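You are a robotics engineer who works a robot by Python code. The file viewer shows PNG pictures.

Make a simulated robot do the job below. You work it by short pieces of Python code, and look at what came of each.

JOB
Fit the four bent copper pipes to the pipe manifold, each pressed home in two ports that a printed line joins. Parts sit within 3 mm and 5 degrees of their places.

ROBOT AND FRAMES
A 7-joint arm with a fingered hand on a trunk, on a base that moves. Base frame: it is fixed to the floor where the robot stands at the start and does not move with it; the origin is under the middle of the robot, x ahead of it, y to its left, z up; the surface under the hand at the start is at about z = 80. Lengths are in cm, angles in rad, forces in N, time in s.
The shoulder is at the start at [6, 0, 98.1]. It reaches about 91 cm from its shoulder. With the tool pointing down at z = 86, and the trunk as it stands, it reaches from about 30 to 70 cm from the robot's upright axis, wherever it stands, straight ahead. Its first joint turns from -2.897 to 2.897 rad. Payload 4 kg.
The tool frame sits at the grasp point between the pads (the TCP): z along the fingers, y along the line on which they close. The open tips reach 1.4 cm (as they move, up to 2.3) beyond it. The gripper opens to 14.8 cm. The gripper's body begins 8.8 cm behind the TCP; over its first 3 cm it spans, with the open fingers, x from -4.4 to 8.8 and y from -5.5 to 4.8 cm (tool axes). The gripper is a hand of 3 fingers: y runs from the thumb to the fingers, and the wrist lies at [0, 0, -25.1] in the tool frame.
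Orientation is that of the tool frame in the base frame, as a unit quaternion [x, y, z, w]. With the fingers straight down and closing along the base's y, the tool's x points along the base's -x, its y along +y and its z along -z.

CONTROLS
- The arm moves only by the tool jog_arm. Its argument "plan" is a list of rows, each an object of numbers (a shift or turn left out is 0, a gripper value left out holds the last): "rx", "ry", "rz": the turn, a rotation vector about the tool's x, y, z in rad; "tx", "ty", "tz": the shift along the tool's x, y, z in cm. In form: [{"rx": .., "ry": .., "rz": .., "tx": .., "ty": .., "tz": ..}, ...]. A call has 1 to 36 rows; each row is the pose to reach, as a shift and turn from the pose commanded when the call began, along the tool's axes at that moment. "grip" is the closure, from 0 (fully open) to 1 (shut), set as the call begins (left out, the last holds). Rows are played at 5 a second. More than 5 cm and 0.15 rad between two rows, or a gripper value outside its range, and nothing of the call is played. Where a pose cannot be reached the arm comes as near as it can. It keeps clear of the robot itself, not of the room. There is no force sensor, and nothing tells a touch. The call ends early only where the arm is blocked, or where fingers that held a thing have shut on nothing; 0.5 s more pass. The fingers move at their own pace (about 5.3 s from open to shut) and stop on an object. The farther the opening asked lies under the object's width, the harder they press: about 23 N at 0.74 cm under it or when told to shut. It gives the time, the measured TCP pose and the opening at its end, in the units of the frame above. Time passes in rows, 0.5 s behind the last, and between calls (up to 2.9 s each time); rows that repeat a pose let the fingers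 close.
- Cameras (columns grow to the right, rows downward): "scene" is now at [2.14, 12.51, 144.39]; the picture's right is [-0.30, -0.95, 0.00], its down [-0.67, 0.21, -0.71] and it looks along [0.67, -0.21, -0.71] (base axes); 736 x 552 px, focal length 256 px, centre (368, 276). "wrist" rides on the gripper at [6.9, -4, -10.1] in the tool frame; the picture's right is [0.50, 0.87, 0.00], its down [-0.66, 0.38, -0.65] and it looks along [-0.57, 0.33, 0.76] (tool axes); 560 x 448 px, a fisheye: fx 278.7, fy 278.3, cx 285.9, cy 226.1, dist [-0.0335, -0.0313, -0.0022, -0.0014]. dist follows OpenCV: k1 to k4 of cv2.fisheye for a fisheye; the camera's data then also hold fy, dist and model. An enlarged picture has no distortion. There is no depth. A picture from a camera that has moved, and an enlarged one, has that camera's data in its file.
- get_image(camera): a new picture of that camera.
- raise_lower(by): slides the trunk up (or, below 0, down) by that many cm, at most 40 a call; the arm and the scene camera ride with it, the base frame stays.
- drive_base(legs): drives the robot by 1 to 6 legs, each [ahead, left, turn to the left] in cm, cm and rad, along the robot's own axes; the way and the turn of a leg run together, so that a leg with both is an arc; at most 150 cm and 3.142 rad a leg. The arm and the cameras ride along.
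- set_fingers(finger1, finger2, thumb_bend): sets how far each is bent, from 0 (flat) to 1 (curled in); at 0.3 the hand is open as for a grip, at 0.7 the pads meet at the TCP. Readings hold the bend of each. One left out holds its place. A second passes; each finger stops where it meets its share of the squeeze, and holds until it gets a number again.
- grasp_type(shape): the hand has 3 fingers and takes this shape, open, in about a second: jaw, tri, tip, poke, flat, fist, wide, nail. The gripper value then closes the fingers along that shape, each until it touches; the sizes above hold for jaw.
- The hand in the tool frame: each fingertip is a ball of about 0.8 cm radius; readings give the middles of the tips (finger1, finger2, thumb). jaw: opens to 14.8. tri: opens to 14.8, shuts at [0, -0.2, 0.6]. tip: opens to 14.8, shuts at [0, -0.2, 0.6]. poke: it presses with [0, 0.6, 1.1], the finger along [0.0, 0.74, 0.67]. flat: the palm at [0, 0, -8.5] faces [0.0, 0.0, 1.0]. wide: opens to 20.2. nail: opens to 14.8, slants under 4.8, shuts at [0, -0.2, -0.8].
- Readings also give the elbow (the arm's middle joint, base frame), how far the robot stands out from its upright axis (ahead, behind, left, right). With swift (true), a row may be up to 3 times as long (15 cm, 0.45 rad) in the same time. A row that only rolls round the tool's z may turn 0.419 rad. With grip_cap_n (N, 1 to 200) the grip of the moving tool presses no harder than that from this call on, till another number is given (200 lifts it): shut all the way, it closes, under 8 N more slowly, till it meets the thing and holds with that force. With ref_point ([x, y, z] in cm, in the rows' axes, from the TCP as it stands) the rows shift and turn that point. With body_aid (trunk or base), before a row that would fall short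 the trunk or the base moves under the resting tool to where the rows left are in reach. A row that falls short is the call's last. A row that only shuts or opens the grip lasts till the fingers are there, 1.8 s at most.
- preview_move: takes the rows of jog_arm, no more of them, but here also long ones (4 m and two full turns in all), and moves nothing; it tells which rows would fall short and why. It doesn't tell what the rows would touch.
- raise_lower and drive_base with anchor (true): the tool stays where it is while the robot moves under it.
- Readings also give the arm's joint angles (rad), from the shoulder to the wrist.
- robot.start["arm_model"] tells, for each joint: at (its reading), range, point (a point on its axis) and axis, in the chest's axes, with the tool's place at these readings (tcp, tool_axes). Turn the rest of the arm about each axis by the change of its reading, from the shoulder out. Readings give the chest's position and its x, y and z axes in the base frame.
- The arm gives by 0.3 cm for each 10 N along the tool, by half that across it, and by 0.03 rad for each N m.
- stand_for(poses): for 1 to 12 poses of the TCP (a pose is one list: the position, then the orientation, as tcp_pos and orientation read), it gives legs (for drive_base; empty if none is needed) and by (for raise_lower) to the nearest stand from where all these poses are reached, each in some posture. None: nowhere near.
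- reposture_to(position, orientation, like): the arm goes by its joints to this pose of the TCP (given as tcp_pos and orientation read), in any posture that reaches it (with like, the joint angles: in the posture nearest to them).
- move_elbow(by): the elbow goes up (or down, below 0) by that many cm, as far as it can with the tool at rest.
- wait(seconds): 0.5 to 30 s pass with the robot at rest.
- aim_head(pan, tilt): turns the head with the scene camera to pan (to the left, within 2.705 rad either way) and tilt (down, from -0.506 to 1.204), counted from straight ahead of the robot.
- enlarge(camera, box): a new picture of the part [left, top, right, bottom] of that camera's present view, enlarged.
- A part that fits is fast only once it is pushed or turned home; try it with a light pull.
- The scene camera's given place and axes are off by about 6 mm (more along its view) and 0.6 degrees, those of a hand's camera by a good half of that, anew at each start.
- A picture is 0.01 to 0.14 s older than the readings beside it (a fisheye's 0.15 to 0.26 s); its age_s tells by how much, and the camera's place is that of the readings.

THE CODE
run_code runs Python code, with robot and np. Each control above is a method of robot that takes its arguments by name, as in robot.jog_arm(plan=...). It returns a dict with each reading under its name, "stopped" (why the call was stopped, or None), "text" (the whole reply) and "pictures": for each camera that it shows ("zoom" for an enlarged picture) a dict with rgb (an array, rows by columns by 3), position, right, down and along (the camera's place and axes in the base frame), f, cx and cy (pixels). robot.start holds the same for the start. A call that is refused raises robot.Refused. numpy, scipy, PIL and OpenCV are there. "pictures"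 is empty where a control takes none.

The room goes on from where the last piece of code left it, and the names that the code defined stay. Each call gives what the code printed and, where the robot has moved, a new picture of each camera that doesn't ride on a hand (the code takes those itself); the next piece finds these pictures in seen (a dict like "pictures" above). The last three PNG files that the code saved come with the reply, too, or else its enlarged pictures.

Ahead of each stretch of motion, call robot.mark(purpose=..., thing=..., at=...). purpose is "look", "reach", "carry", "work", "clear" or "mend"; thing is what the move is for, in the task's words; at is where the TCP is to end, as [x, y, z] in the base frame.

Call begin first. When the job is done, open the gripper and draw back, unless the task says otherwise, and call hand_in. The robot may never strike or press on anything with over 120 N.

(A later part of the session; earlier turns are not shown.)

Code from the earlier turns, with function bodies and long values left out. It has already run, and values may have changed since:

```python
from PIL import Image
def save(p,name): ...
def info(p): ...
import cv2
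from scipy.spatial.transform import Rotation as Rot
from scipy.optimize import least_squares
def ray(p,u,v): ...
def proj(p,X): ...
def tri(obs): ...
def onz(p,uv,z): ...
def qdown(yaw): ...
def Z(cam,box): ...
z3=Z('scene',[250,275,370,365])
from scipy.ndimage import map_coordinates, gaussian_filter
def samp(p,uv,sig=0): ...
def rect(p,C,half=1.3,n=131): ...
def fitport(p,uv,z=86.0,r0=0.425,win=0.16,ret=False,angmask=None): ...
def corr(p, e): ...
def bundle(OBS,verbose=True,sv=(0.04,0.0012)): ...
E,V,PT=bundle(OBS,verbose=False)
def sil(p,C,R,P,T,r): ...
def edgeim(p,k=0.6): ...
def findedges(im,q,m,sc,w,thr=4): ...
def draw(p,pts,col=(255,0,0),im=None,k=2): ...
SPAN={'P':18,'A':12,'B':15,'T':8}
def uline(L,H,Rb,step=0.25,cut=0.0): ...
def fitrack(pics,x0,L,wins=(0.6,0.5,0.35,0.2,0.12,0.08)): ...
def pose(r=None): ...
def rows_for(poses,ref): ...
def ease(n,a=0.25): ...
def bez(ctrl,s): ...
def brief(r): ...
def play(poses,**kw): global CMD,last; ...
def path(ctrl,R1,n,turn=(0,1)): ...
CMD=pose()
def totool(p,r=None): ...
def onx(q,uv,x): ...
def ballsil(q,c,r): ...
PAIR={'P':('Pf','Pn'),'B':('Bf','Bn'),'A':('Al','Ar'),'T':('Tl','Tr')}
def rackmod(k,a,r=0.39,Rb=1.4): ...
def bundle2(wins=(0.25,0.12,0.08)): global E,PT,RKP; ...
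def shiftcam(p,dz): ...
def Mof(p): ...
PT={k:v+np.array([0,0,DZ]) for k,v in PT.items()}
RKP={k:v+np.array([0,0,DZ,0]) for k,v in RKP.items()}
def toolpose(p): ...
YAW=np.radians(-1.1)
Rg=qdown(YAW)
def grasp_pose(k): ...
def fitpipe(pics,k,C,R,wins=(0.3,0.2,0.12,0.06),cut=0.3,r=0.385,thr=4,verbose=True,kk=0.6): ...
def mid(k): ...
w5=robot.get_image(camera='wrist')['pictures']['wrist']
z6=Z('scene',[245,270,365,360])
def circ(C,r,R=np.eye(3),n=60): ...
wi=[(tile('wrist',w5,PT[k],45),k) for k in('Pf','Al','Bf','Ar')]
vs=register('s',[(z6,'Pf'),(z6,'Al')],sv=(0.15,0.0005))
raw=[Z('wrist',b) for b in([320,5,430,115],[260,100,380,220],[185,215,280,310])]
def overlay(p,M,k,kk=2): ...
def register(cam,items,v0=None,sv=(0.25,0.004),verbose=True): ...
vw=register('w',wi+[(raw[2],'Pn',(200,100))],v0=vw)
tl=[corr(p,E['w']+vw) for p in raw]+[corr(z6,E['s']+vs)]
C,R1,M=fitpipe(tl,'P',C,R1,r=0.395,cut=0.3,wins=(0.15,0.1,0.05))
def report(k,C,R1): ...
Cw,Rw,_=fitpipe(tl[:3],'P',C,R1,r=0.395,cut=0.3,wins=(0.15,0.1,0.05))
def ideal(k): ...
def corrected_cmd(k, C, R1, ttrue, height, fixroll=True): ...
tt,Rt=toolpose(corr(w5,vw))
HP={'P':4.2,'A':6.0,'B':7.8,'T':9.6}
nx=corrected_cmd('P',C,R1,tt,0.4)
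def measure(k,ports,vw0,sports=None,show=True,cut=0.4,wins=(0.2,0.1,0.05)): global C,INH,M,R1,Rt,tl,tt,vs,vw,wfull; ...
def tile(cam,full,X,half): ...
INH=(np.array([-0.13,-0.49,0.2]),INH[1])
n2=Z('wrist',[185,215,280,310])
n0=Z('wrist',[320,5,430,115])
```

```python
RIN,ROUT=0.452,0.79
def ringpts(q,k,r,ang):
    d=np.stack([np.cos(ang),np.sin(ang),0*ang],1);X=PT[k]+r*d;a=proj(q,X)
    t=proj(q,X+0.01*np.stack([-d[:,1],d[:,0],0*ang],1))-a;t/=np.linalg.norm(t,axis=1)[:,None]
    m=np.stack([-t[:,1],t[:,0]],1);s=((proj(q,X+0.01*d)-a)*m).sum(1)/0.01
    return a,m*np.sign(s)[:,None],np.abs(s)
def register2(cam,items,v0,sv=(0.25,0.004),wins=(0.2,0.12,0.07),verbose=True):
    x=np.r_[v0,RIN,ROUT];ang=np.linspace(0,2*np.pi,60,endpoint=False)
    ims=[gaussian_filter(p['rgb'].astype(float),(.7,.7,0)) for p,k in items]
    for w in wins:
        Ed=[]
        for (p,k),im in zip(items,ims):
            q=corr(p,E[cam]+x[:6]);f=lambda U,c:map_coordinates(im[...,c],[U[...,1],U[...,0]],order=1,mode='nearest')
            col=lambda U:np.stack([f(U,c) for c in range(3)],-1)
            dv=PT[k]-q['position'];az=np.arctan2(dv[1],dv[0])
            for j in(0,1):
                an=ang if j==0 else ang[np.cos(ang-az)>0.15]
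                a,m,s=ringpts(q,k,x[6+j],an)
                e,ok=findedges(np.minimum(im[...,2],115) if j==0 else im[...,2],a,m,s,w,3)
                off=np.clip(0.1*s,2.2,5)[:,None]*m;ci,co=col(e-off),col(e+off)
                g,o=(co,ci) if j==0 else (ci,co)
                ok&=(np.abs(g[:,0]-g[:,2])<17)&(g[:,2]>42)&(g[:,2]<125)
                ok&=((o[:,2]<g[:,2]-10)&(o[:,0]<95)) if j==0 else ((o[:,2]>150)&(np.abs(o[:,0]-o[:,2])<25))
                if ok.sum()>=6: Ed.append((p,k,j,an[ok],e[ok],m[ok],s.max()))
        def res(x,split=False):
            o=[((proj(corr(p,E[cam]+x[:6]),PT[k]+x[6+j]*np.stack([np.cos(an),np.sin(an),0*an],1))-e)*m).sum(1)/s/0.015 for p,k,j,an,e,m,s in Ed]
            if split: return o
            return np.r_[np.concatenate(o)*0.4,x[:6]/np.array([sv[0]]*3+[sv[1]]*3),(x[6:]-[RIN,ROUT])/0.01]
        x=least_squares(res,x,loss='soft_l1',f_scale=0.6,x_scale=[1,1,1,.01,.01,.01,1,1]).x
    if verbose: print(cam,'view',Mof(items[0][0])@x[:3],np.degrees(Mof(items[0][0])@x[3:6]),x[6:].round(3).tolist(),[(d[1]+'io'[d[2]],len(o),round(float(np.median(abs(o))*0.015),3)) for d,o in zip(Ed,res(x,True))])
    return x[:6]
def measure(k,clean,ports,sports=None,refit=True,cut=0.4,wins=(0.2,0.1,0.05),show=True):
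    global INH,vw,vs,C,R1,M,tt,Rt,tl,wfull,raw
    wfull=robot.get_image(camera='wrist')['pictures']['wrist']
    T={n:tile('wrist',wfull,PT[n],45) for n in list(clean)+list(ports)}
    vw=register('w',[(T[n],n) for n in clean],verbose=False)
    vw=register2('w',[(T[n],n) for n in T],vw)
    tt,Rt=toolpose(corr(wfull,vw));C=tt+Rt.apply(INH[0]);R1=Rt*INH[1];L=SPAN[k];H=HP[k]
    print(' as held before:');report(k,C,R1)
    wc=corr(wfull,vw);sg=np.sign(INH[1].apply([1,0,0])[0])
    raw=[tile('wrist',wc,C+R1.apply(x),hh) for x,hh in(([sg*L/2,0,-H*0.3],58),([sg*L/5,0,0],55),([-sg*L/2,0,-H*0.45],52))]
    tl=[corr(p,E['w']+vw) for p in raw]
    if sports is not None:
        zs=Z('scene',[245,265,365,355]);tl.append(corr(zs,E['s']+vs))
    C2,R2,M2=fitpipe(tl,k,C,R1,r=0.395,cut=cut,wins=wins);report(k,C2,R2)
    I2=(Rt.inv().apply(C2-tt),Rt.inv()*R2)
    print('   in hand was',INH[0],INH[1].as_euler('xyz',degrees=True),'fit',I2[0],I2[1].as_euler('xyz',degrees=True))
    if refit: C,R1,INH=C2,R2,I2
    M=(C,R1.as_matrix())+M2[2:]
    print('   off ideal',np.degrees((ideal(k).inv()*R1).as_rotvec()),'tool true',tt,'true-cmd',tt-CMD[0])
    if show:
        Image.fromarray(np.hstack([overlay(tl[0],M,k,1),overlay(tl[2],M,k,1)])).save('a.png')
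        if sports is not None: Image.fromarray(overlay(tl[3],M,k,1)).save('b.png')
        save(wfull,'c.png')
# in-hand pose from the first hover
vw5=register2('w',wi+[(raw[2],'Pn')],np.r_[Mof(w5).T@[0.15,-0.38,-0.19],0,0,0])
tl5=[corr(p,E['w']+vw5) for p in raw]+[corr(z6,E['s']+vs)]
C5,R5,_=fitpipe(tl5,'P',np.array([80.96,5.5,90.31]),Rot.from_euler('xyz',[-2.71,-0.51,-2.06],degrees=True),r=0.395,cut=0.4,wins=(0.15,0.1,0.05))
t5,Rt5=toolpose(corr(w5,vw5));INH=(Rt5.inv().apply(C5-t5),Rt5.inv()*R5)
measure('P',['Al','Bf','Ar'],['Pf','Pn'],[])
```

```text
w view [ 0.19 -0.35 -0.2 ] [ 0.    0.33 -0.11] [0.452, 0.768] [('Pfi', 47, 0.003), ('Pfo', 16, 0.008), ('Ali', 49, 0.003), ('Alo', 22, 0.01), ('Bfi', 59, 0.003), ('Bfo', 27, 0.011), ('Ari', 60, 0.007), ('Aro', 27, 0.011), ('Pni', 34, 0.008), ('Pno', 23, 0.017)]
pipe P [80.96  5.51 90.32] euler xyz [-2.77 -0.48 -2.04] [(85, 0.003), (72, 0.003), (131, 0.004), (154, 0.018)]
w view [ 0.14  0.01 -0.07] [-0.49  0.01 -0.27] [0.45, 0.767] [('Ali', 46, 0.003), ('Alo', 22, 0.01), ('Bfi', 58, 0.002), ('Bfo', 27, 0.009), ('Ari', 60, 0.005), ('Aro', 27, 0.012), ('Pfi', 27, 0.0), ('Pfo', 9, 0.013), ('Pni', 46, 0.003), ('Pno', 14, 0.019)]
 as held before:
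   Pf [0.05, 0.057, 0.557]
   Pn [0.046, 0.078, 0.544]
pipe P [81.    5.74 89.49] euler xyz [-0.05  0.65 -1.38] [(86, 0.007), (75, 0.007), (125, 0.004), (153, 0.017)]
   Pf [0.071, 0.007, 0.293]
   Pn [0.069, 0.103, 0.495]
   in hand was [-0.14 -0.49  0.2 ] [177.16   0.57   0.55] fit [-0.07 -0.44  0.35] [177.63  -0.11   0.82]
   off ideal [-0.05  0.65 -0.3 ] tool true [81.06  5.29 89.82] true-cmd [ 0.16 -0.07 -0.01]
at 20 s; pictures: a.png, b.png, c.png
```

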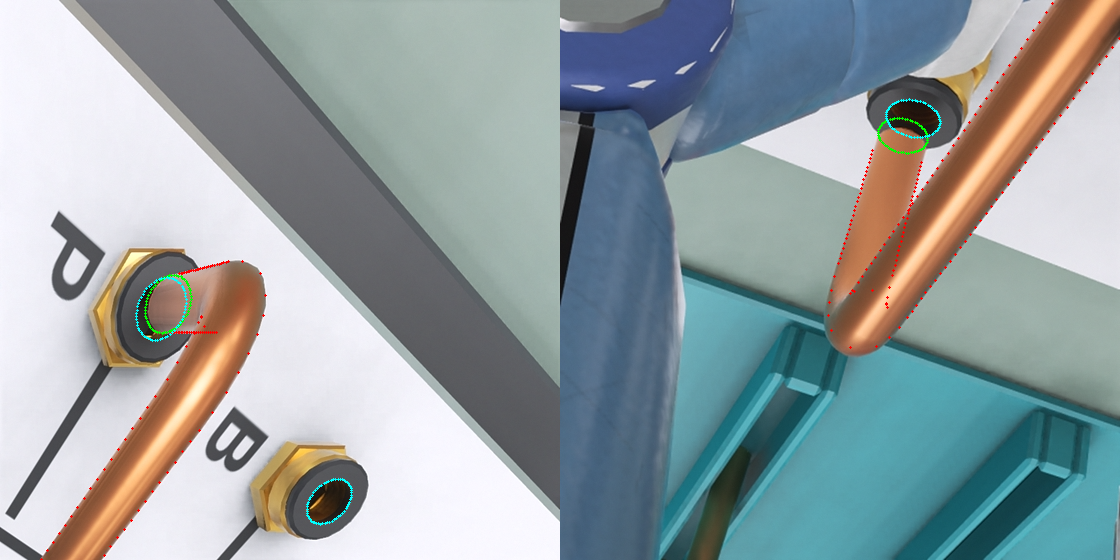

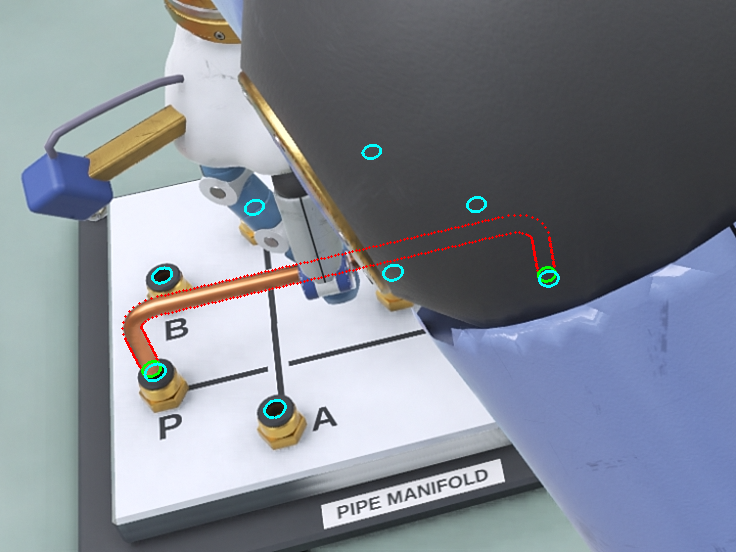

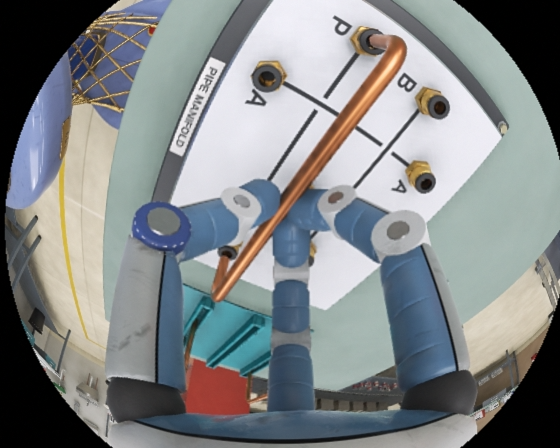

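```python
ROUT=0.76
INH5=(Rt5.inv().apply(C5-t5),Rt5.inv()*R5)
def imgshift(p,k,C,R,w=0.2):
    P,T=uline(SPAN[k],HP[k],1.4,step=0.15,cut=0.6);q,m,sc=sil(p,C,R.as_matrix(),P,T,0.385)
    e,ok=findedges(edgeim(p),q,m,sc,w,8);d=((e-q)*m).sum(1)/sc
    s=least_squares(lambda a:(d-m@a[:2]-a[2])[ok],[0,0,0],loss='cauchy',f_scale=0.02);return s.x.round(3).tolist()
print('hover1',imgshift(tl5[3],'P',C5,R5))
Ca,Ra=tt+Rt.apply(INH5[0]),Rt*INH5[1]
print('held',Ca,Ra.as_euler('xyz',degrees=True),imgshift(tl[3],'P',Ca,Ra),[imgshift(p,'P',Ca,Ra) for p in tl[:3]]);print('fit',imgshift(tl[3],'P',C,R1))
Cb,Rb,_=fitpipe(tl[:3],'P',Ca,Ra,r=0.395,cut=1.0,wins=(0.1,0.05));report('P',Cb,Rb)
r=robot.get_image(camera='wrist');print(r['text'],r['pictures']['wrist']['age_s'],tl[3]['age_s'],toolpose(r['pictures']['wrist'])[0])
```

```text
hover1 [-0.007, 0.001, -0.007]
held [80.93  5.79 89.64] [-0.52 -0.04 -1.14] [0.031, 0.083, -0.006] [[0.001, -0.003, 0.007], [-2.356, 3.233, 0.009], [-0.012, 0.007, 0.004]]
fit [0.013, 0.002, -0.005]
pipe P [80.93  5.78 89.62] euler xyz [-0.42 -0.01 -1.18] [(70, 0.003), (74, 0.002), (114, 0.005)]
   Pf [0.054, 0.054, 0.533]
   Pn [0.05, 0.087, 0.528]
taken 0.184 0.022 [80.94  5.33 89.86]
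at 20 s; pictures: none, as the robot has not moved
```

```python
last=robot.wait(seconds=0.5);brief(last)
INH=INH5
measure('P',['Al','Bf','Ar'],['Pf','Pn'],[],cut=0.8)
```

```text
t 20.5 tcp [80.92  5.31 89.7 ] vs cmd [ 0.02 -0.05 -0.13] [ 0.03 -0.   -0.24] gap 1.14 bend [0.71, 0.71, 0.66] tips [[0.38, 0.51, 0.47], [-0.53, 0.42, 0.28], [0.0, -1.36, 0.49]] stopped None
   joints [-0.698, 0.449, -0.415, 1.658, 0.204, 1.126, 0.227] chest [63.46, 53.91, 98.03] {}
w view [ 0.18 -0.1  -0.26] [-0.05  0.12 -0.13] [0.45, 0.765] [('Ali', 50, 0.003), ('Alo', 22, 0.01), ('Bfi', 59, 0.003), ('Bfo', 27, 0.009), ('Ari', 60, 0.006), ('Aro', 27, 0.011), ('Pfi', 20, 0.003), ('Pfo', 7, 0.017), ('Pni', 43, 0.003), ('Pno', 11, 0.016)]
 as held before:
   Pf [0.047, 0.067, 0.369]
   Pn [0.042, 0.044, 0.391]
pipe P [80.92  5.75 89.48] euler xyz [-0.14 -0.05 -0.99] [(75, 0.005), (73, 0.003), (118, 0.005), (144, 0.016)]
   Pf [0.047, 0.071, 0.395]
   Pn [0.041, 0.044, 0.379]
   in hand was [-0.14 -0.49  0.2 ] [177.16   0.57   0.55] fit [-0.15 -0.49  0.19] [177.13   0.7    0.54]
   off ideal [-0.14 -0.05  0.08] tool true [81.07  5.25 89.64] true-cmd [ 0.16 -0.11 -0.19]
at 21 s; pictures: scene, a.png, b.png, c.png
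```

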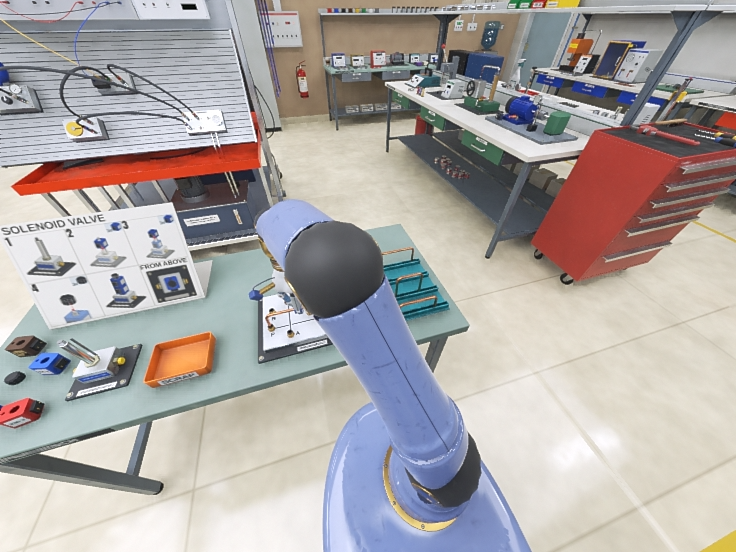

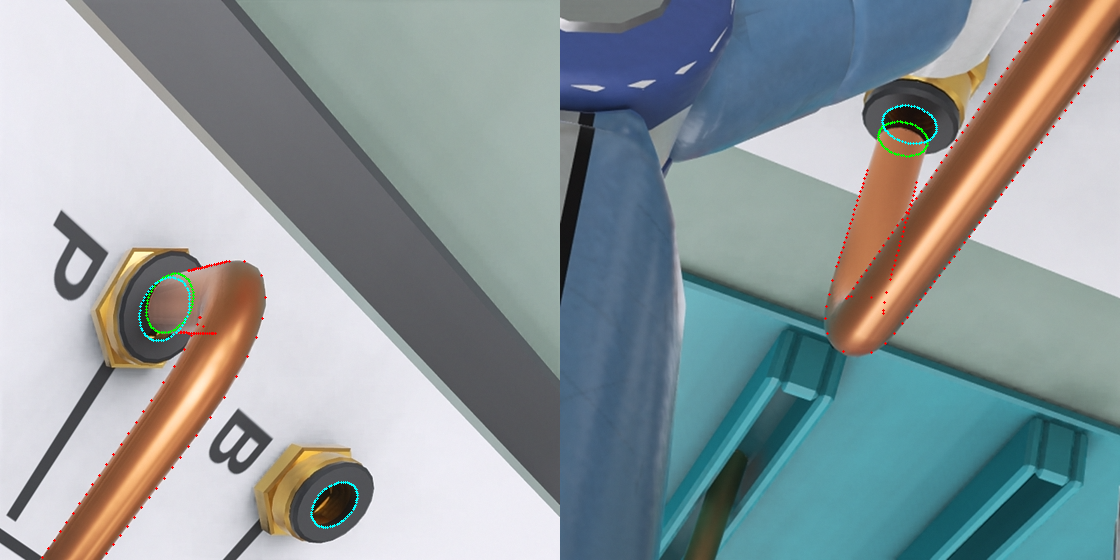

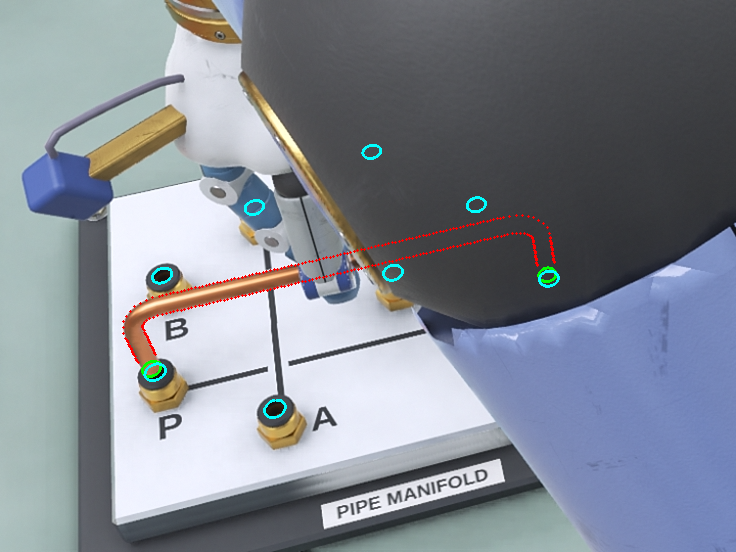

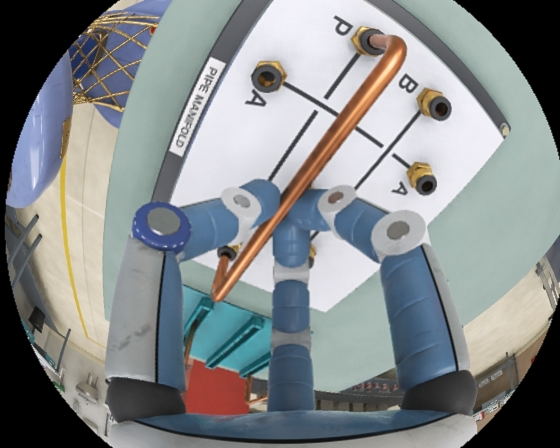

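```python
robot.mark(purpose='work',thing='press copper pipe P home in the P ports',at=[80.85,5.3,87.8])
a=corrected_cmd('P',C,R1,tt,0.2);CZ=a[0]-[0,0,0.2];RZ=a[1]
def depth(d): return (CZ-[0,0,d],RZ)
play([depth(d) for d in(-0.2,0.0,0.25,0.55,0.8,0.8)])
measure('P',['Al','Bf','Ar'],['Pf','Pn'],[],cut=1.4)
```

```text
shift [-0.04 -0.07 -0.19] turn [ 0.14  0.05 -0.08]
t 21.8 tcp [80.87  5.14 88.5 ] vs cmd [ 0.01 -0.15 -0.14] [-0.1  -0.05 -0.16] gap 1.14 bend [0.71, 0.71, 0.66] tips [[0.38, 0.51, 0.47], [-0.53, 0.42, 0.28], [0.0, -1.36, 0.49]] stopped None
   joints [-0.691, 0.466, -0.41, 1.672, 0.213, 1.098, 0.218] chest [63.47, 53.91, 98.03] {"joints allow a turn about the tool's z of": [3.491, -3.491]}
w view [ 0.23 -0.23  0.06] [ 0.01  0.19 -0.02] [0.451, 0.765] [('Ali', 51, 0.003), ('Alo', 24, 0.01), ('Bfi', 57, 0.002), ('Bfo', 27, 0.012), ('Ari', 60, 0.008), ('Aro', 27, 0.012), ('Pfi', 24, 0.003), ('Pfo', 8, 0.019), ('Pni', 37, 0.003), ('Pno', 8, 0.016)]
 as held before:
   Pf [-0.068, -0.057, -0.596]
   Pn [-0.073, -0.082, -0.61]
pipe P [80.9   5.54 88.26] euler xyz [ 1.33  0.31 -1.39] [(66, 0.01), (76, 0.007), (102, 0.005), (131, 0.02)]
   Pf [0.004, -0.089, -0.876]
   Pn [0.002, 0.01, -0.778]
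   in hand was [-0.15 -0.49  0.19] [177.13   0.7    0.54] fit [-0.05 -0.41  0.41] [178.58   0.36   0.95]
   off ideal [ 1.34  0.31 -0.32] tool true [80.95  5.12 88.65] true-cmd [ 0.09 -0.17  0.01]
at 22 s; pictures: scene, a.png, b.png, c.png
```

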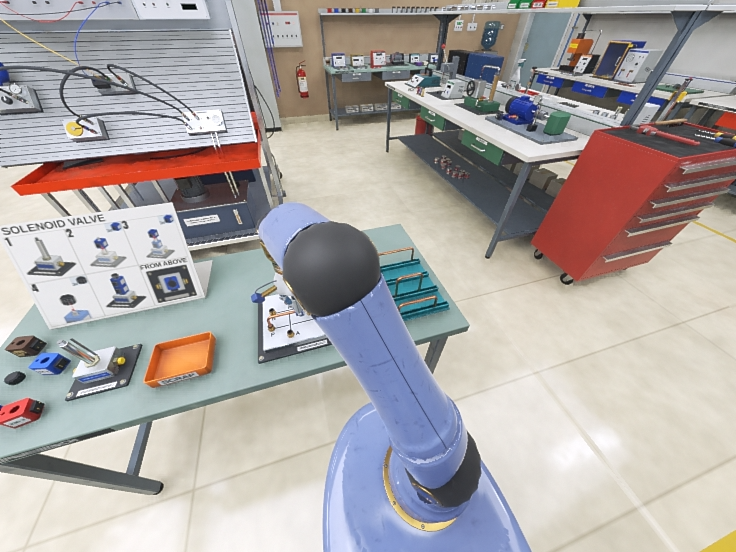

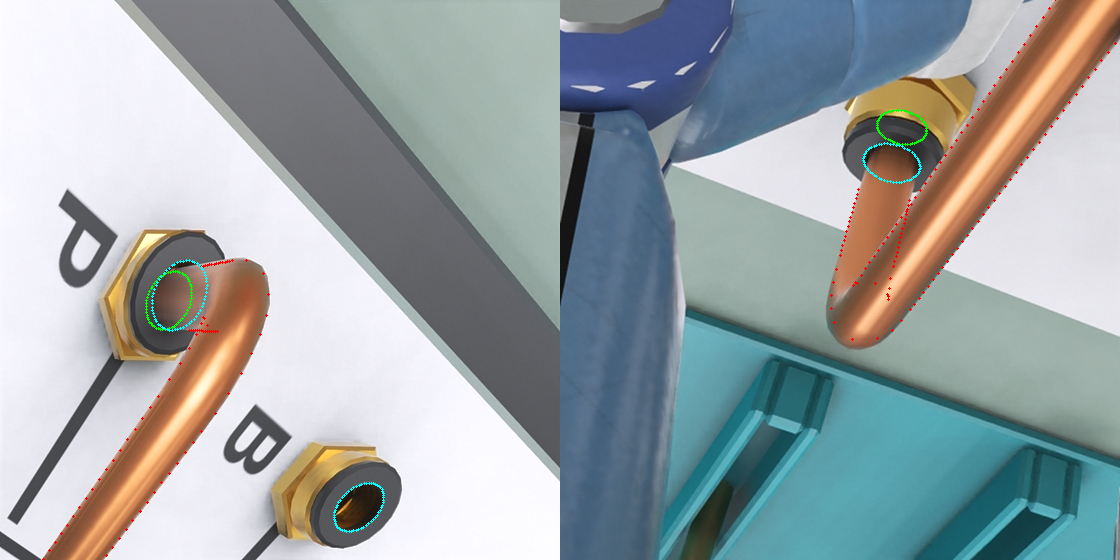

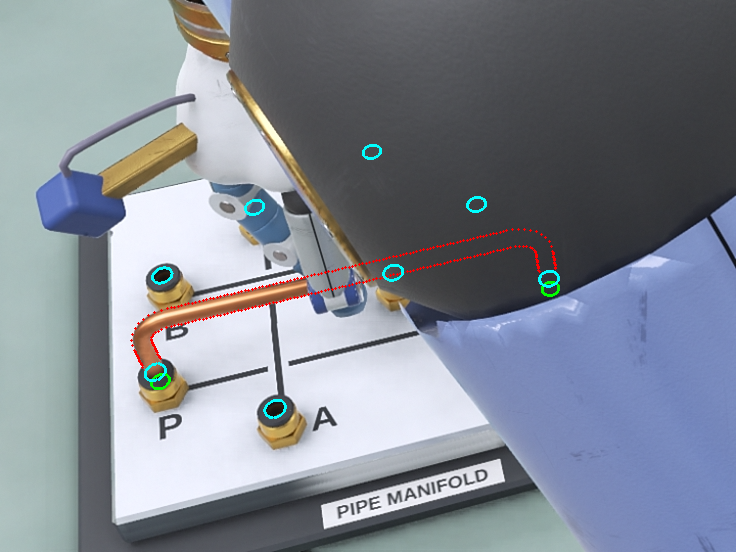

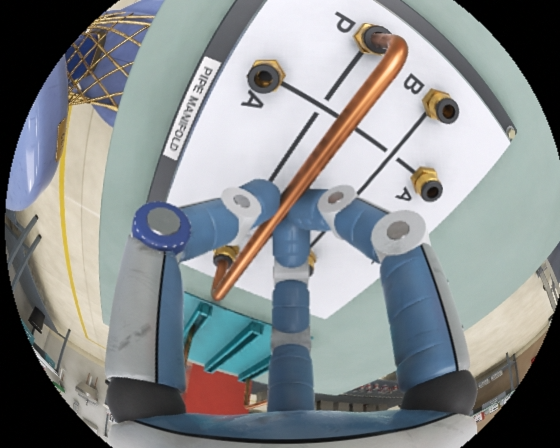

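```python
def fitseat(pics,k,d0,free=(0,1,2),wins=(0.3,0.15,0.06),r=0.395):
    x=np.array([d0,0,0,0,0,0.]);ims=[edgeim(p) for p in pics];P,T=uline(SPAN[k],HP[k],1.4,step=0.15,cut=d0+0.6);free=list(free)
    def mod(x):
        R=ideal(k)*Rot.from_rotvec([x[2],x[1],x[5]]);return mid(k)+[x[3],x[4],0]+R.apply([0,0,HP[k]-x[0]]),R.as_matrix(),P,T,r
    for w in wins:
        Ed=[]
        for p,im in zip(pics,ims):
            q,m,sc=sil(p,*mod(x));e,ok=findedges(im,q,m,sc,w,5);Ed.append((e,ok,m,sc))
        def res(a):
            y=x.copy();y[free]=a;Mm=mod(y)
            return np.r_[np.concatenate([(((sil(p,*Mm)[0]-e)*m).sum(1)/sc)[ok] for p,(e,ok,m,sc) in zip(pics,Ed)]),np.repeat(y[3:5]*0.1,8)]
        s=least_squares(res,x[free],loss='cauchy',f_scale=w/4);x[free]=s.x
    print('  seat',k,'depth %.3f pitch %.2f roll %.2f dx %.3f dy %.3f yaw %.2f'%(x[0],np.degrees(x[1]),np.degrees(x[2]),x[3],x[4],np.degrees(x[5])),'n',len(s.fun),'med %.3f'%np.median(abs(s.fun)))
    return x,mod(x)
def seat(k,d0,clean,ports,show=True):
    global wfull,vw,tt,Rt,tl,C,R1
    wfull=robot.get_image(camera='wrist')['pictures']['wrist']
    zs=corr(Z('scene',[245,265,365,355]),E['s']+vs)
    xs,Ms=fitseat([zs],k,d0,free=(0,),r=0.385,wins=(0.4,0.3,0.15,0.08))
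    T={n:tile('wrist',wfull,PT[n],45) for n in list(clean)+list(ports)}
    vw=register('w',[(T[n],n) for n in clean],verbose=False);vw=register2('w',[(T[n],n) for n in T],vw,verbose=False)
    wc=corr(wfull,vw);tt,Rt=toolpose(wc);L=SPAN[k];H=HP[k];sg=np.sign(Rt.inv().apply(Ms[1][:,0])[0])
    tl=[corr(tile('wrist',wc,Ms[0]+Ms[1]@x,hh),E['w']+vw) for x,hh in(([sg*L/2,0,-H*0.3],58),([sg*L/5,0,0],55),([-sg*L/2,0,-H*0.4],52))]
    xw,Mw=fitseat(tl,k,xs[0],free=range(6));C=Mw[0];R1=Rot.from_matrix(Mw[1])
    print('  tool true',tt,'true-cmd',tt-CMD[0],'bar in tool',Rt.inv().apply(C-tt))
    if show:
        Image.fromarray(np.hstack([overlay(tl[0],Mw,k,1),overlay(tl[2],Mw,k,1)])).save('a.png');Image.fromarray(overlay(zs,Ms,k,1)).save('b.png');save(wfull,'c.png')
CZ=CZ+[0.03,0.07,0]
play([depth(d) for d in(1.1,1.4,1.7,1.95,2.1,2.1,2.1)])
seat('P',1.4,['Al','Bf','Ar'],['Pf','Pn'])
```

```text
t 23.3 tcp [80.8   5.27 87.64] vs cmd [-0.09 -0.09  0.3 ] [-0.1  -0.05 -0.16] gap 1.15 bend [0.71, 0.71, 0.66] tips [[0.38, 0.51, 0.47], [-0.53, 0.42, 0.28], [0.0, -1.36, 0.49]] stopped None
   joints [-0.688, 0.478, -0.405, 1.689, 0.218, 1.066, 0.213] chest [63.46, 53.94, 98.04] {"joints allow a turn about the tool's z of": [3.491, -4.189]}
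  seat P depth 1.781 pitch 0.00 roll 0.00 dx 0.000 dy 0.000 yaw 0.00 n 136 med 0.009
  seat P depth 1.828 pitch 0.49 roll 0.00 dx 0.005 dy -0.020 yaw -0.16 n 234 med 0.004
  tool true [81.01  5.19 87.4 ] true-cmd [ 0.11 -0.17  0.06] bar in tool [-0.1  -0.47  0.16]
at 23 s; pictures: scene, a.png, b.png, c.png
```

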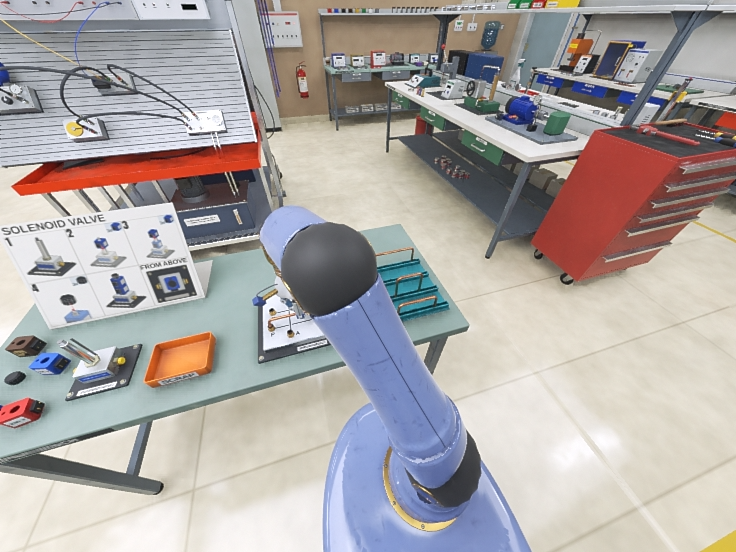

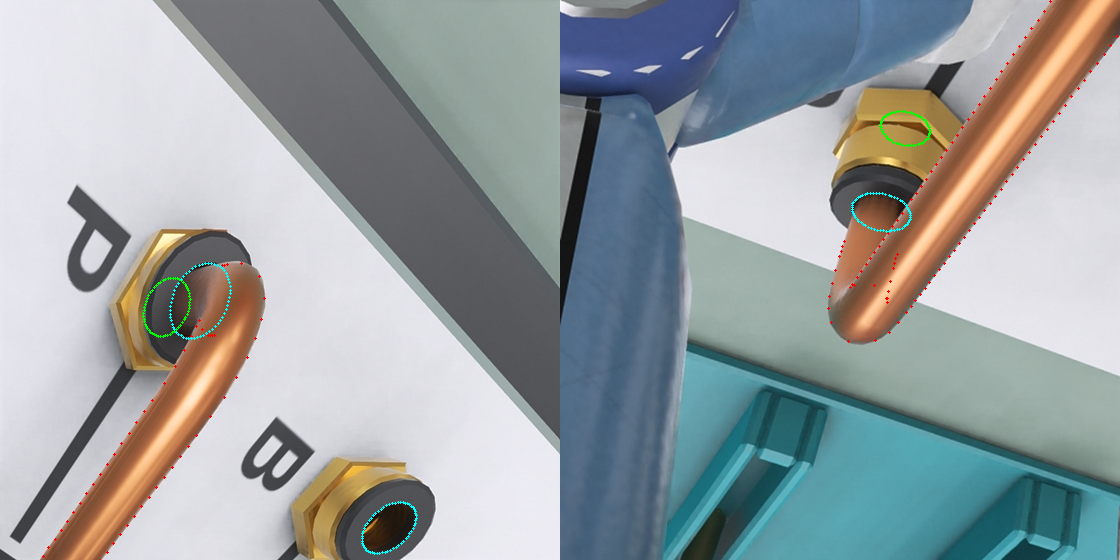

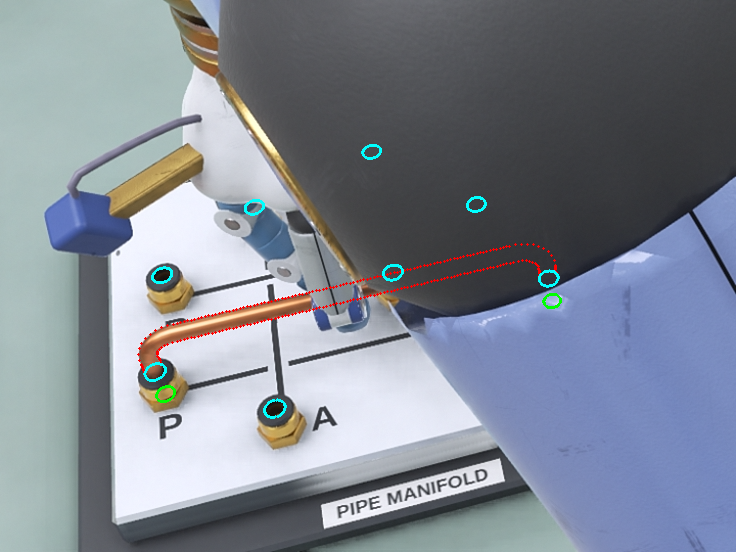

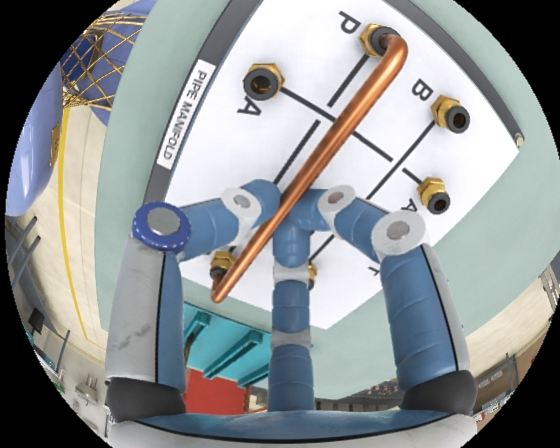

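```python
play([depth(d) for d in(2.3,2.5,2.6,2.6,2.6)])
seat('P',1.8,['Al','Bf','Ar'],['Pf','Pn'])
```

```text
t 24.4 tcp [80.83  5.27 86.6 ] vs cmd [-0.06 -0.09 -0.24] [-0.1  -0.05 -0.16] gap 1.05 bend [0.72, 0.72, 0.67] tips [[0.38, 0.16, 0.26], [-0.56, 0.16, 0.17], [0.0, -0.87, 0.23]] stopped None
   joints [-0.688, 0.487, -0.401, 1.703, 0.222, 1.045, 0.211] chest [63.46, 53.9, 98.03] {"joints allow a turn about the tool's z of": [3.491, -4.189]}
  seat P depth 1.783 pitch 0.00 roll 0.00 dx 0.000 dy 0.000 yaw 0.00 n 127 med 0.009
  seat P depth 1.831 pitch 0.44 roll -0.03 dx 0.011 dy -0.021 yaw -0.17 n 225 med 0.004
  tool true [80.97  5.27 86.56] true-cmd [ 0.07 -0.09 -0.28] bar in tool [-0.07 -0.43 -0.68]
at 24 s; pictures: scene, a.png, b.png, c.png
```

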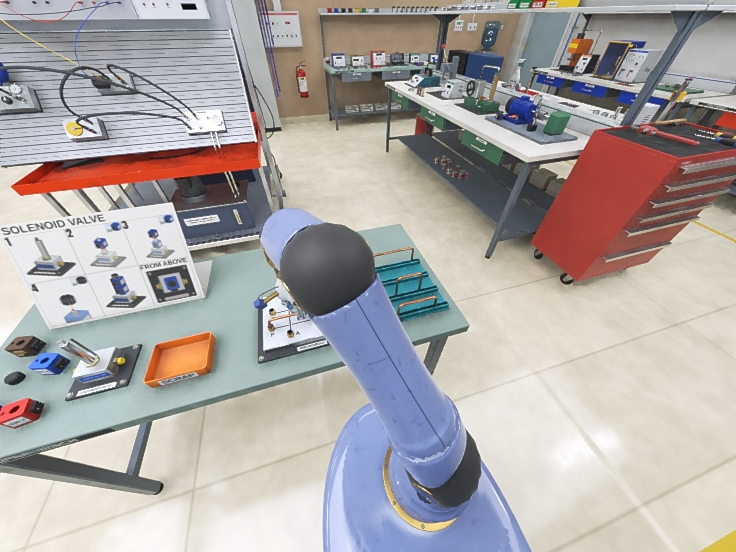

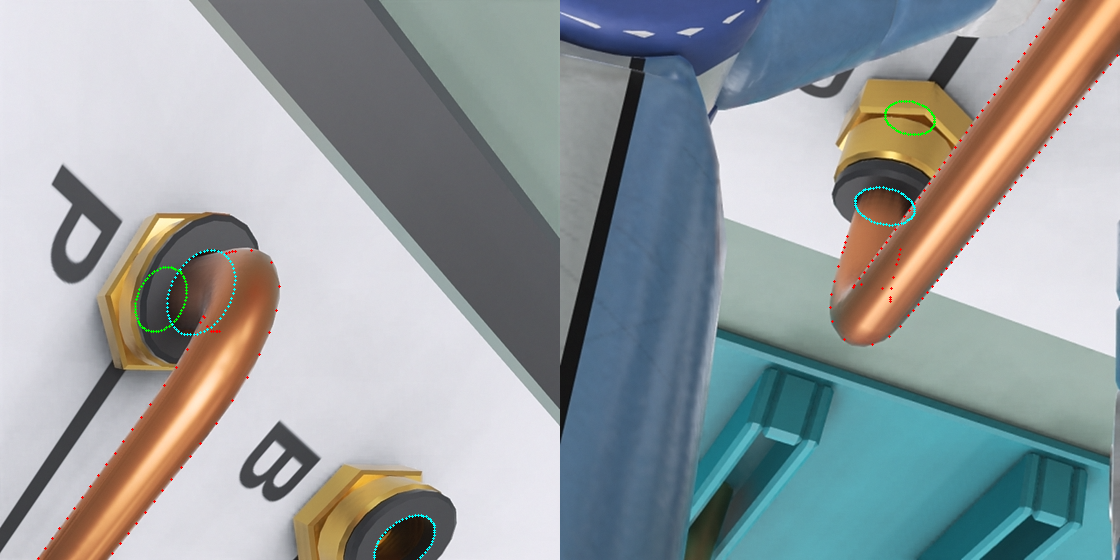

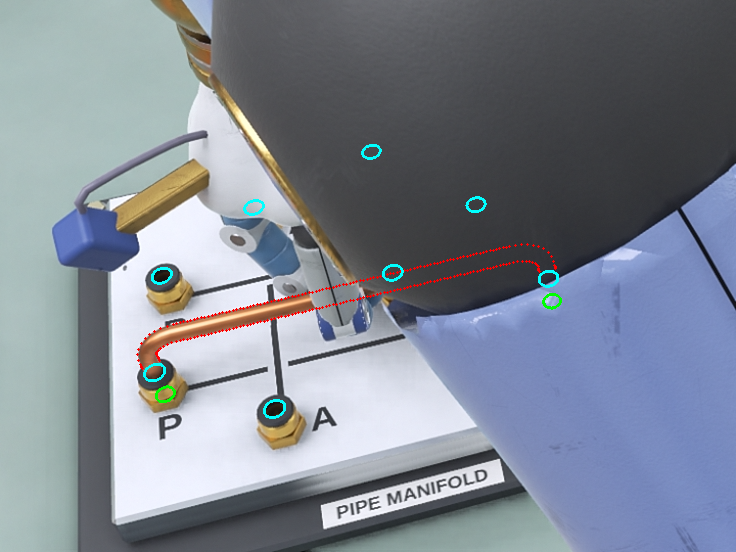

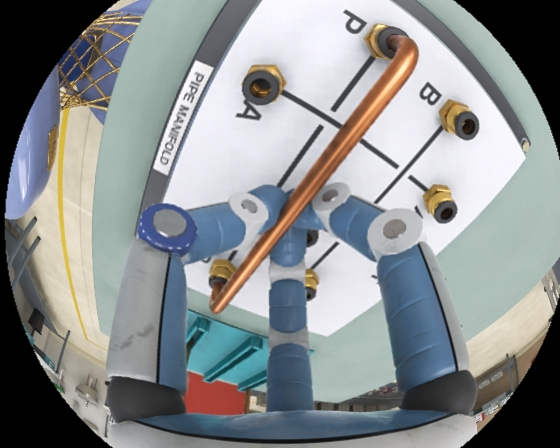

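```python
robot.mark(purpose='work',thing='light pull on copper pipe P to check that it holds',at=[80.85,5.3,87.1])
play([depth(d) for d in(2.45,2.3,2.3,2.3)])
seat('P',1.8,['Al','Bf','Ar'],['Pf','Pn'])
```

```text
t 25.3 tcp [80.84  5.27 86.65] vs cmd [-0.05 -0.09 -0.49] [-0.1  -0.05 -0.16] gap 1.05 bend [0.72, 0.72, 0.67] tips [[0.38, 0.16, 0.26], [-0.56, 0.16, 0.17], [0.0, -0.87, 0.23]] stopped None
   joints [-0.688, 0.483, -0.401, 1.703, 0.222, 1.047, 0.211] chest [63.47, 53.87, 98.03] {"joints allow a turn about the tool's z of": [3.491, -4.189]}
  seat P depth 1.775 pitch 0.00 roll 0.00 dx 0.000 dy 0.000 yaw 0.00 n 127 med 0.009
  seat P depth 1.832 pitch 0.54 roll -0.10 dx 0.014 dy -0.028 yaw -0.16 n 227 med 0.003
  tool true [80.97  5.26 86.61] true-cmd [ 0.08 -0.1  -0.53] bar in tool [-0.06 -0.43 -0.63]
at 25 s; pictures: scene, a.png, b.png, c.png
```

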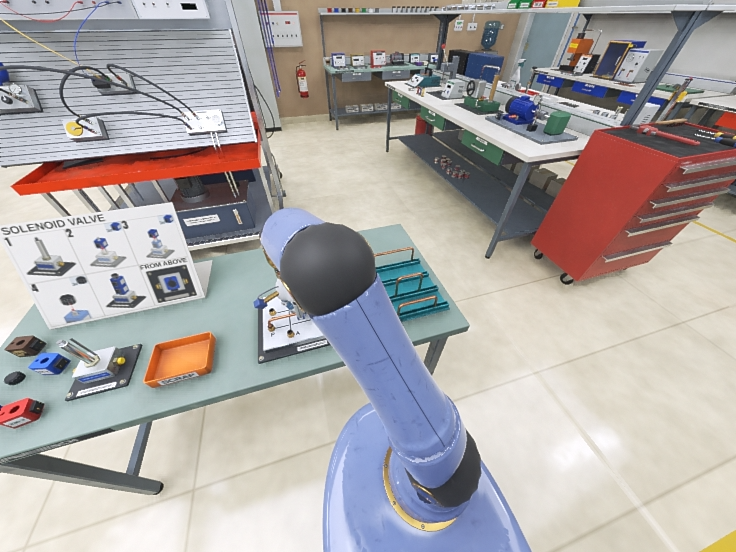

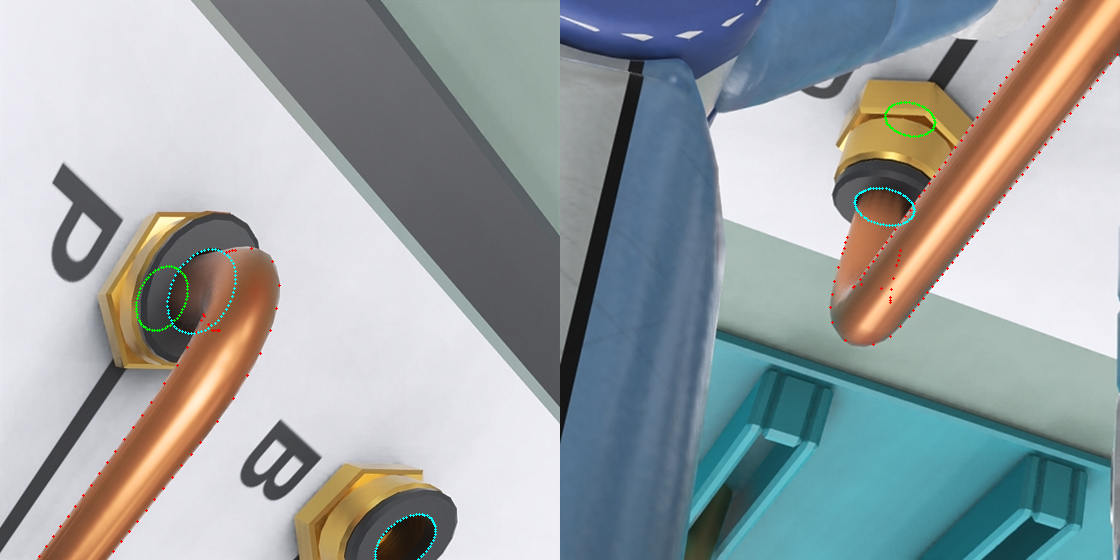

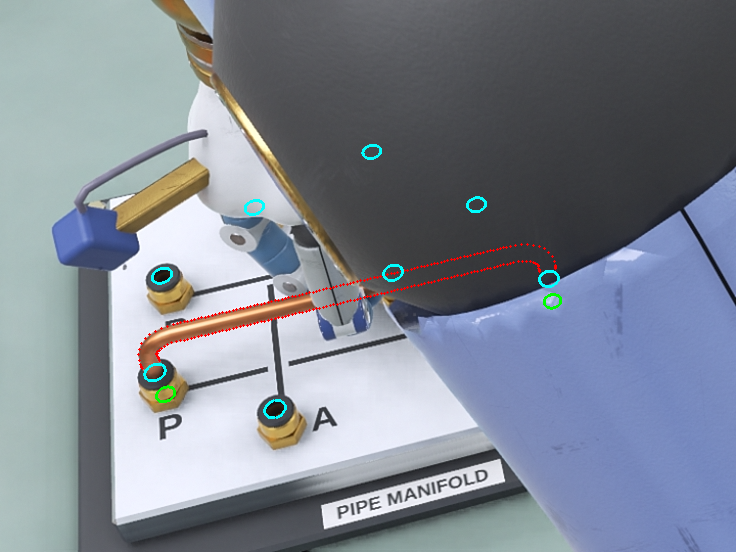

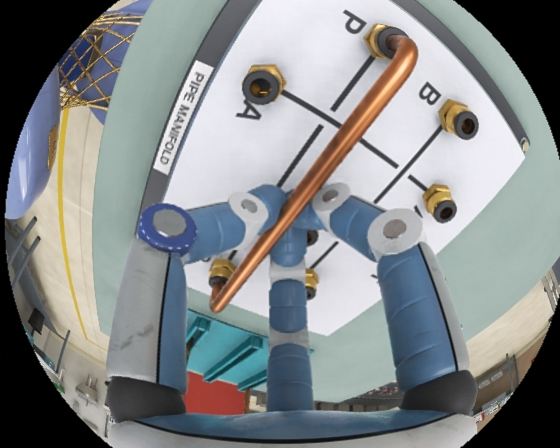

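```python
p=tl5[2];c=proj(p,C5+R5.apply([-9,0,-4.1]))[0].astype(int);K=8
im=cv2.resize(p['rgb'][c[1]-45:c[1]+35,c[0]-45:c[0]+45],None,fx=K,fy=K,interpolation=cv2.INTER_CUBIC);im0=im.copy()
for H,r,col in[(4.0,0.4,(0,255,0)),(4.2,0.3,(0,0,255)),(4.3,0.22,(255,0,0))]:
    draw(p,proj(p,circ(C5+R5.apply([-9,0,-H]),r,R5.as_matrix()))-(c-45),col,im,k=K)
Image.fromarray(np.hstack([im0,im])).save('a.png')
# plate top height from the printed letters, by matching two views
pa=corr(z3,E['s']);pb=corr(wi[1][0],E['w']+vw5);pc_=corr(wi[0][0],E['w']+vw5)
for pb_,c0 in((pb,PT['Al']+[-2.0,0,0]),(pc_,PT['Pf']+[0,2.0,0])):
    sc=[]
    for z in np.arange(82.5,83.6,0.02):
        A=rect(pa,[c0[0],c0[1],z],0.7,71)[...,1];B=rect(pb_,[c0[0],c0[1],z],0.7,71)[...,1];sc.append((np.corrcoef(A.ravel(),B.ravel())[0,1],z))
    print(max(sc),PT['Al'][2])
q=tile('wrist',wfull,PT['Al'],25);Image.fromarray((255*(q['rgb']/255.)**0.5).astype(np.uint8)).save('b.png')
```

```text
(np.float64(0.9856088751470198), np.float64(83.11999999999988)) 84.89142596259857
(np.float64(0.9844519854137048), np.float64(83.11999999999988)) 84.89142596259857
at 25 s; pictures: a.png, b.png
```

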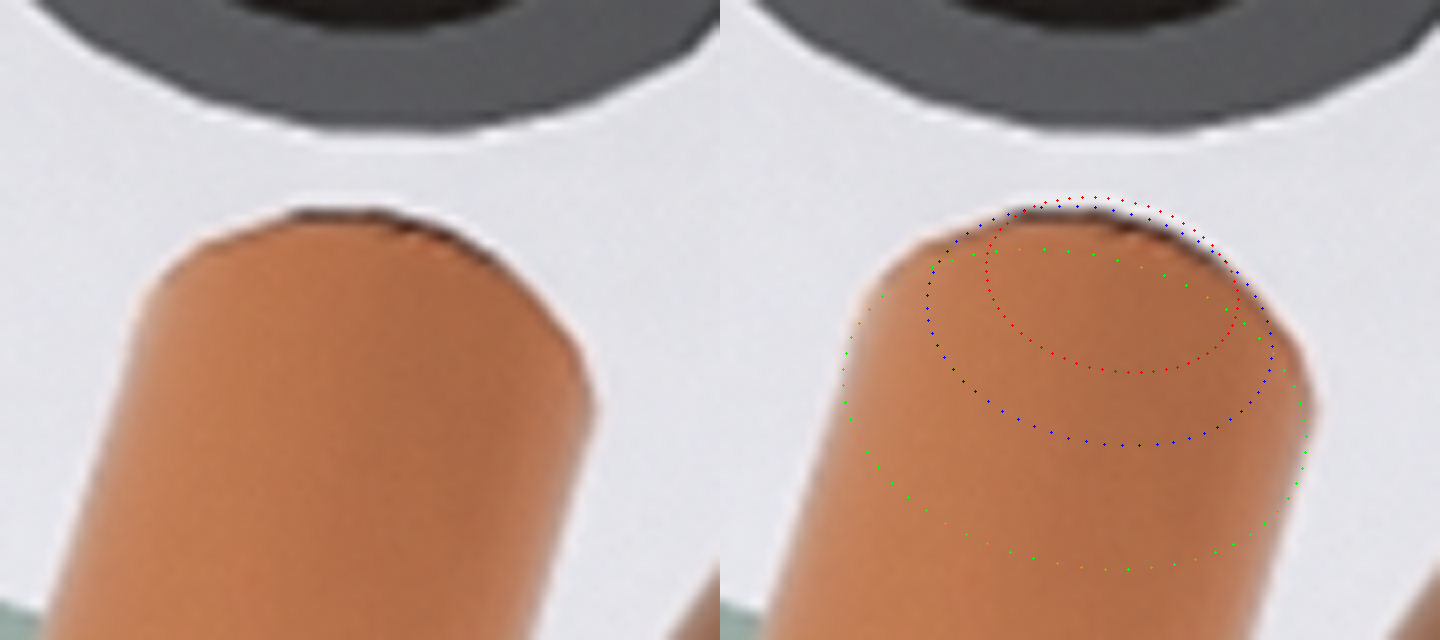

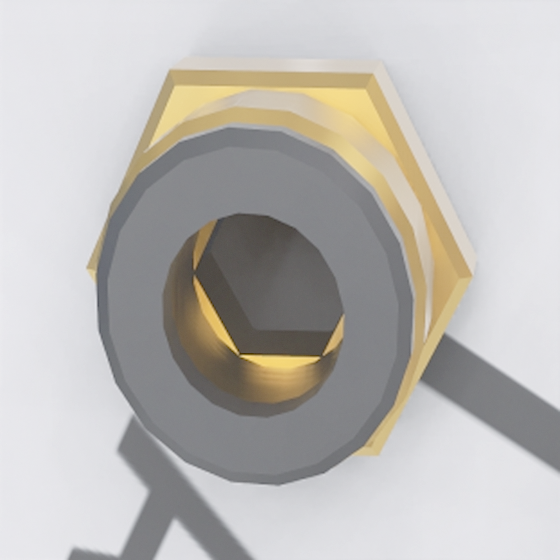

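```python
OFF=np.array([0.09,-0.09,-0.2])
def grasp_pose(k): return RKP[k][:3]-Rg.apply([-0.05,-0.49,0.53])-OFF
def fl(v): return [round(float(a),2) for a in v]
c0=depth(2.6)[0]
robot.mark(purpose='clear',thing='copper pipe P',at=fl(c0+[0,0,3]))
play([(c0,RZ)]*4+[(c0+[0,0,0.8],RZ),(c0+[0,0,3],RZ)],grip=0.77)
g=grasp_pose('A');c0=CMD[0]
robot.mark(purpose='reach',thing='second-lowest copper pipe (A)',at=fl(g))
pl=path([c0+[-3,0,6],g+[6,0,11],g+[0,0,11],g+[0,0,6],g],Rg,16,turn=(0,0.7))
print(np.array([p for p,_ in pl])[-7:]-g)
play(pl)
def rackcheck(k,others='',cut=2.0):
    w=robot.get_image(camera='wrist')['pictures']['wrist'];t,R=toolpose(w);save(w,'a.png')
    Rk=Rot.from_rotvec([0,0,YAW]);L=SPAN[k];H=HP[k]
    tl=[corr(tile('wrist',w,RKP[k][:3]+Rk.apply(x),hh),E['w']) for x,hh in(([L/2,0,-H*0.3],58),([L/5,0,0],55),([-L/2,0,-H*0.3],52))]
    C,R1,M=fitpipe(tl,k,RKP[k][:3],Rk,r=0.39,cut=cut,wins=(0.35,0.25,0.12,0.06))
    I=(R.inv().apply(C-t),R.inv()*R1);print('   in hand',I[0],I[1].as_euler('xyz',degrees=True))
    Image.fromarray(np.hstack([draw(p,sil(p,*M)[0],k=1) for p in(tl[0],tl[2])])).save('b.png');return I
I=rackcheck('A')
```

```text
t 27.0 tcp [80.84  5.4  89.83] vs cmd [-0.05  0.04 -0.01] [-0.1  -0.05 -0.16] gap 3.35 bend [0.61, 0.61, 0.61] tips [[2.19, 1.23, 0.63], [-2.14, 1.16, 0.58], [0.05, -2.42, 0.57]] stopped None
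   joints [-0.721, 0.45, -0.447, 1.66, 0.218, 1.127, 0.213] chest [63.47, 53.9, 98.06] {"joints allow a turn about the tool's z of": [3.491, -3.491]}
[[ 7.33 -0.99  9.21]
 [ 3.99 -0.48  8.57]
 [ 1.2  -0.11  6.67]
 [ 0.17 -0.01  3.87]
 [ 0.01 -0.    1.72]
 [ 0.   -0.    0.43]
 [ 0.    0.    0.  ]]
t 30.5 tcp [47.73 10.91 87.13] vs cmd [-0.2   0.02 -0.12] [-0.   -0.23  0.07] gap 3.33 bend [0.61, 0.61, 0.61] tips [[2.19, 1.23, 0.63], [-2.14, 1.16, 0.58], [0.05, -2.42, 0.57]] stopped None
   joints [-0.18, 0.339, -0.688, 1.97, 0.271, 0.925, -0.625] chest [63.45, 53.91, 98.06] {"joints allow a turn about the tool's z of": [4.363, -2.618]}
pipe A [47.93 11.33 86.59] euler xyz [ 0.16 -1.03 -0.68] [(57, 0.003), (77, 0.001), (116, 0.006)]
   in hand [ 0.02 -0.44  0.55] [-179.81    0.85   -0.52]
at 31 s; pictures: scene, a.png, b.png
```

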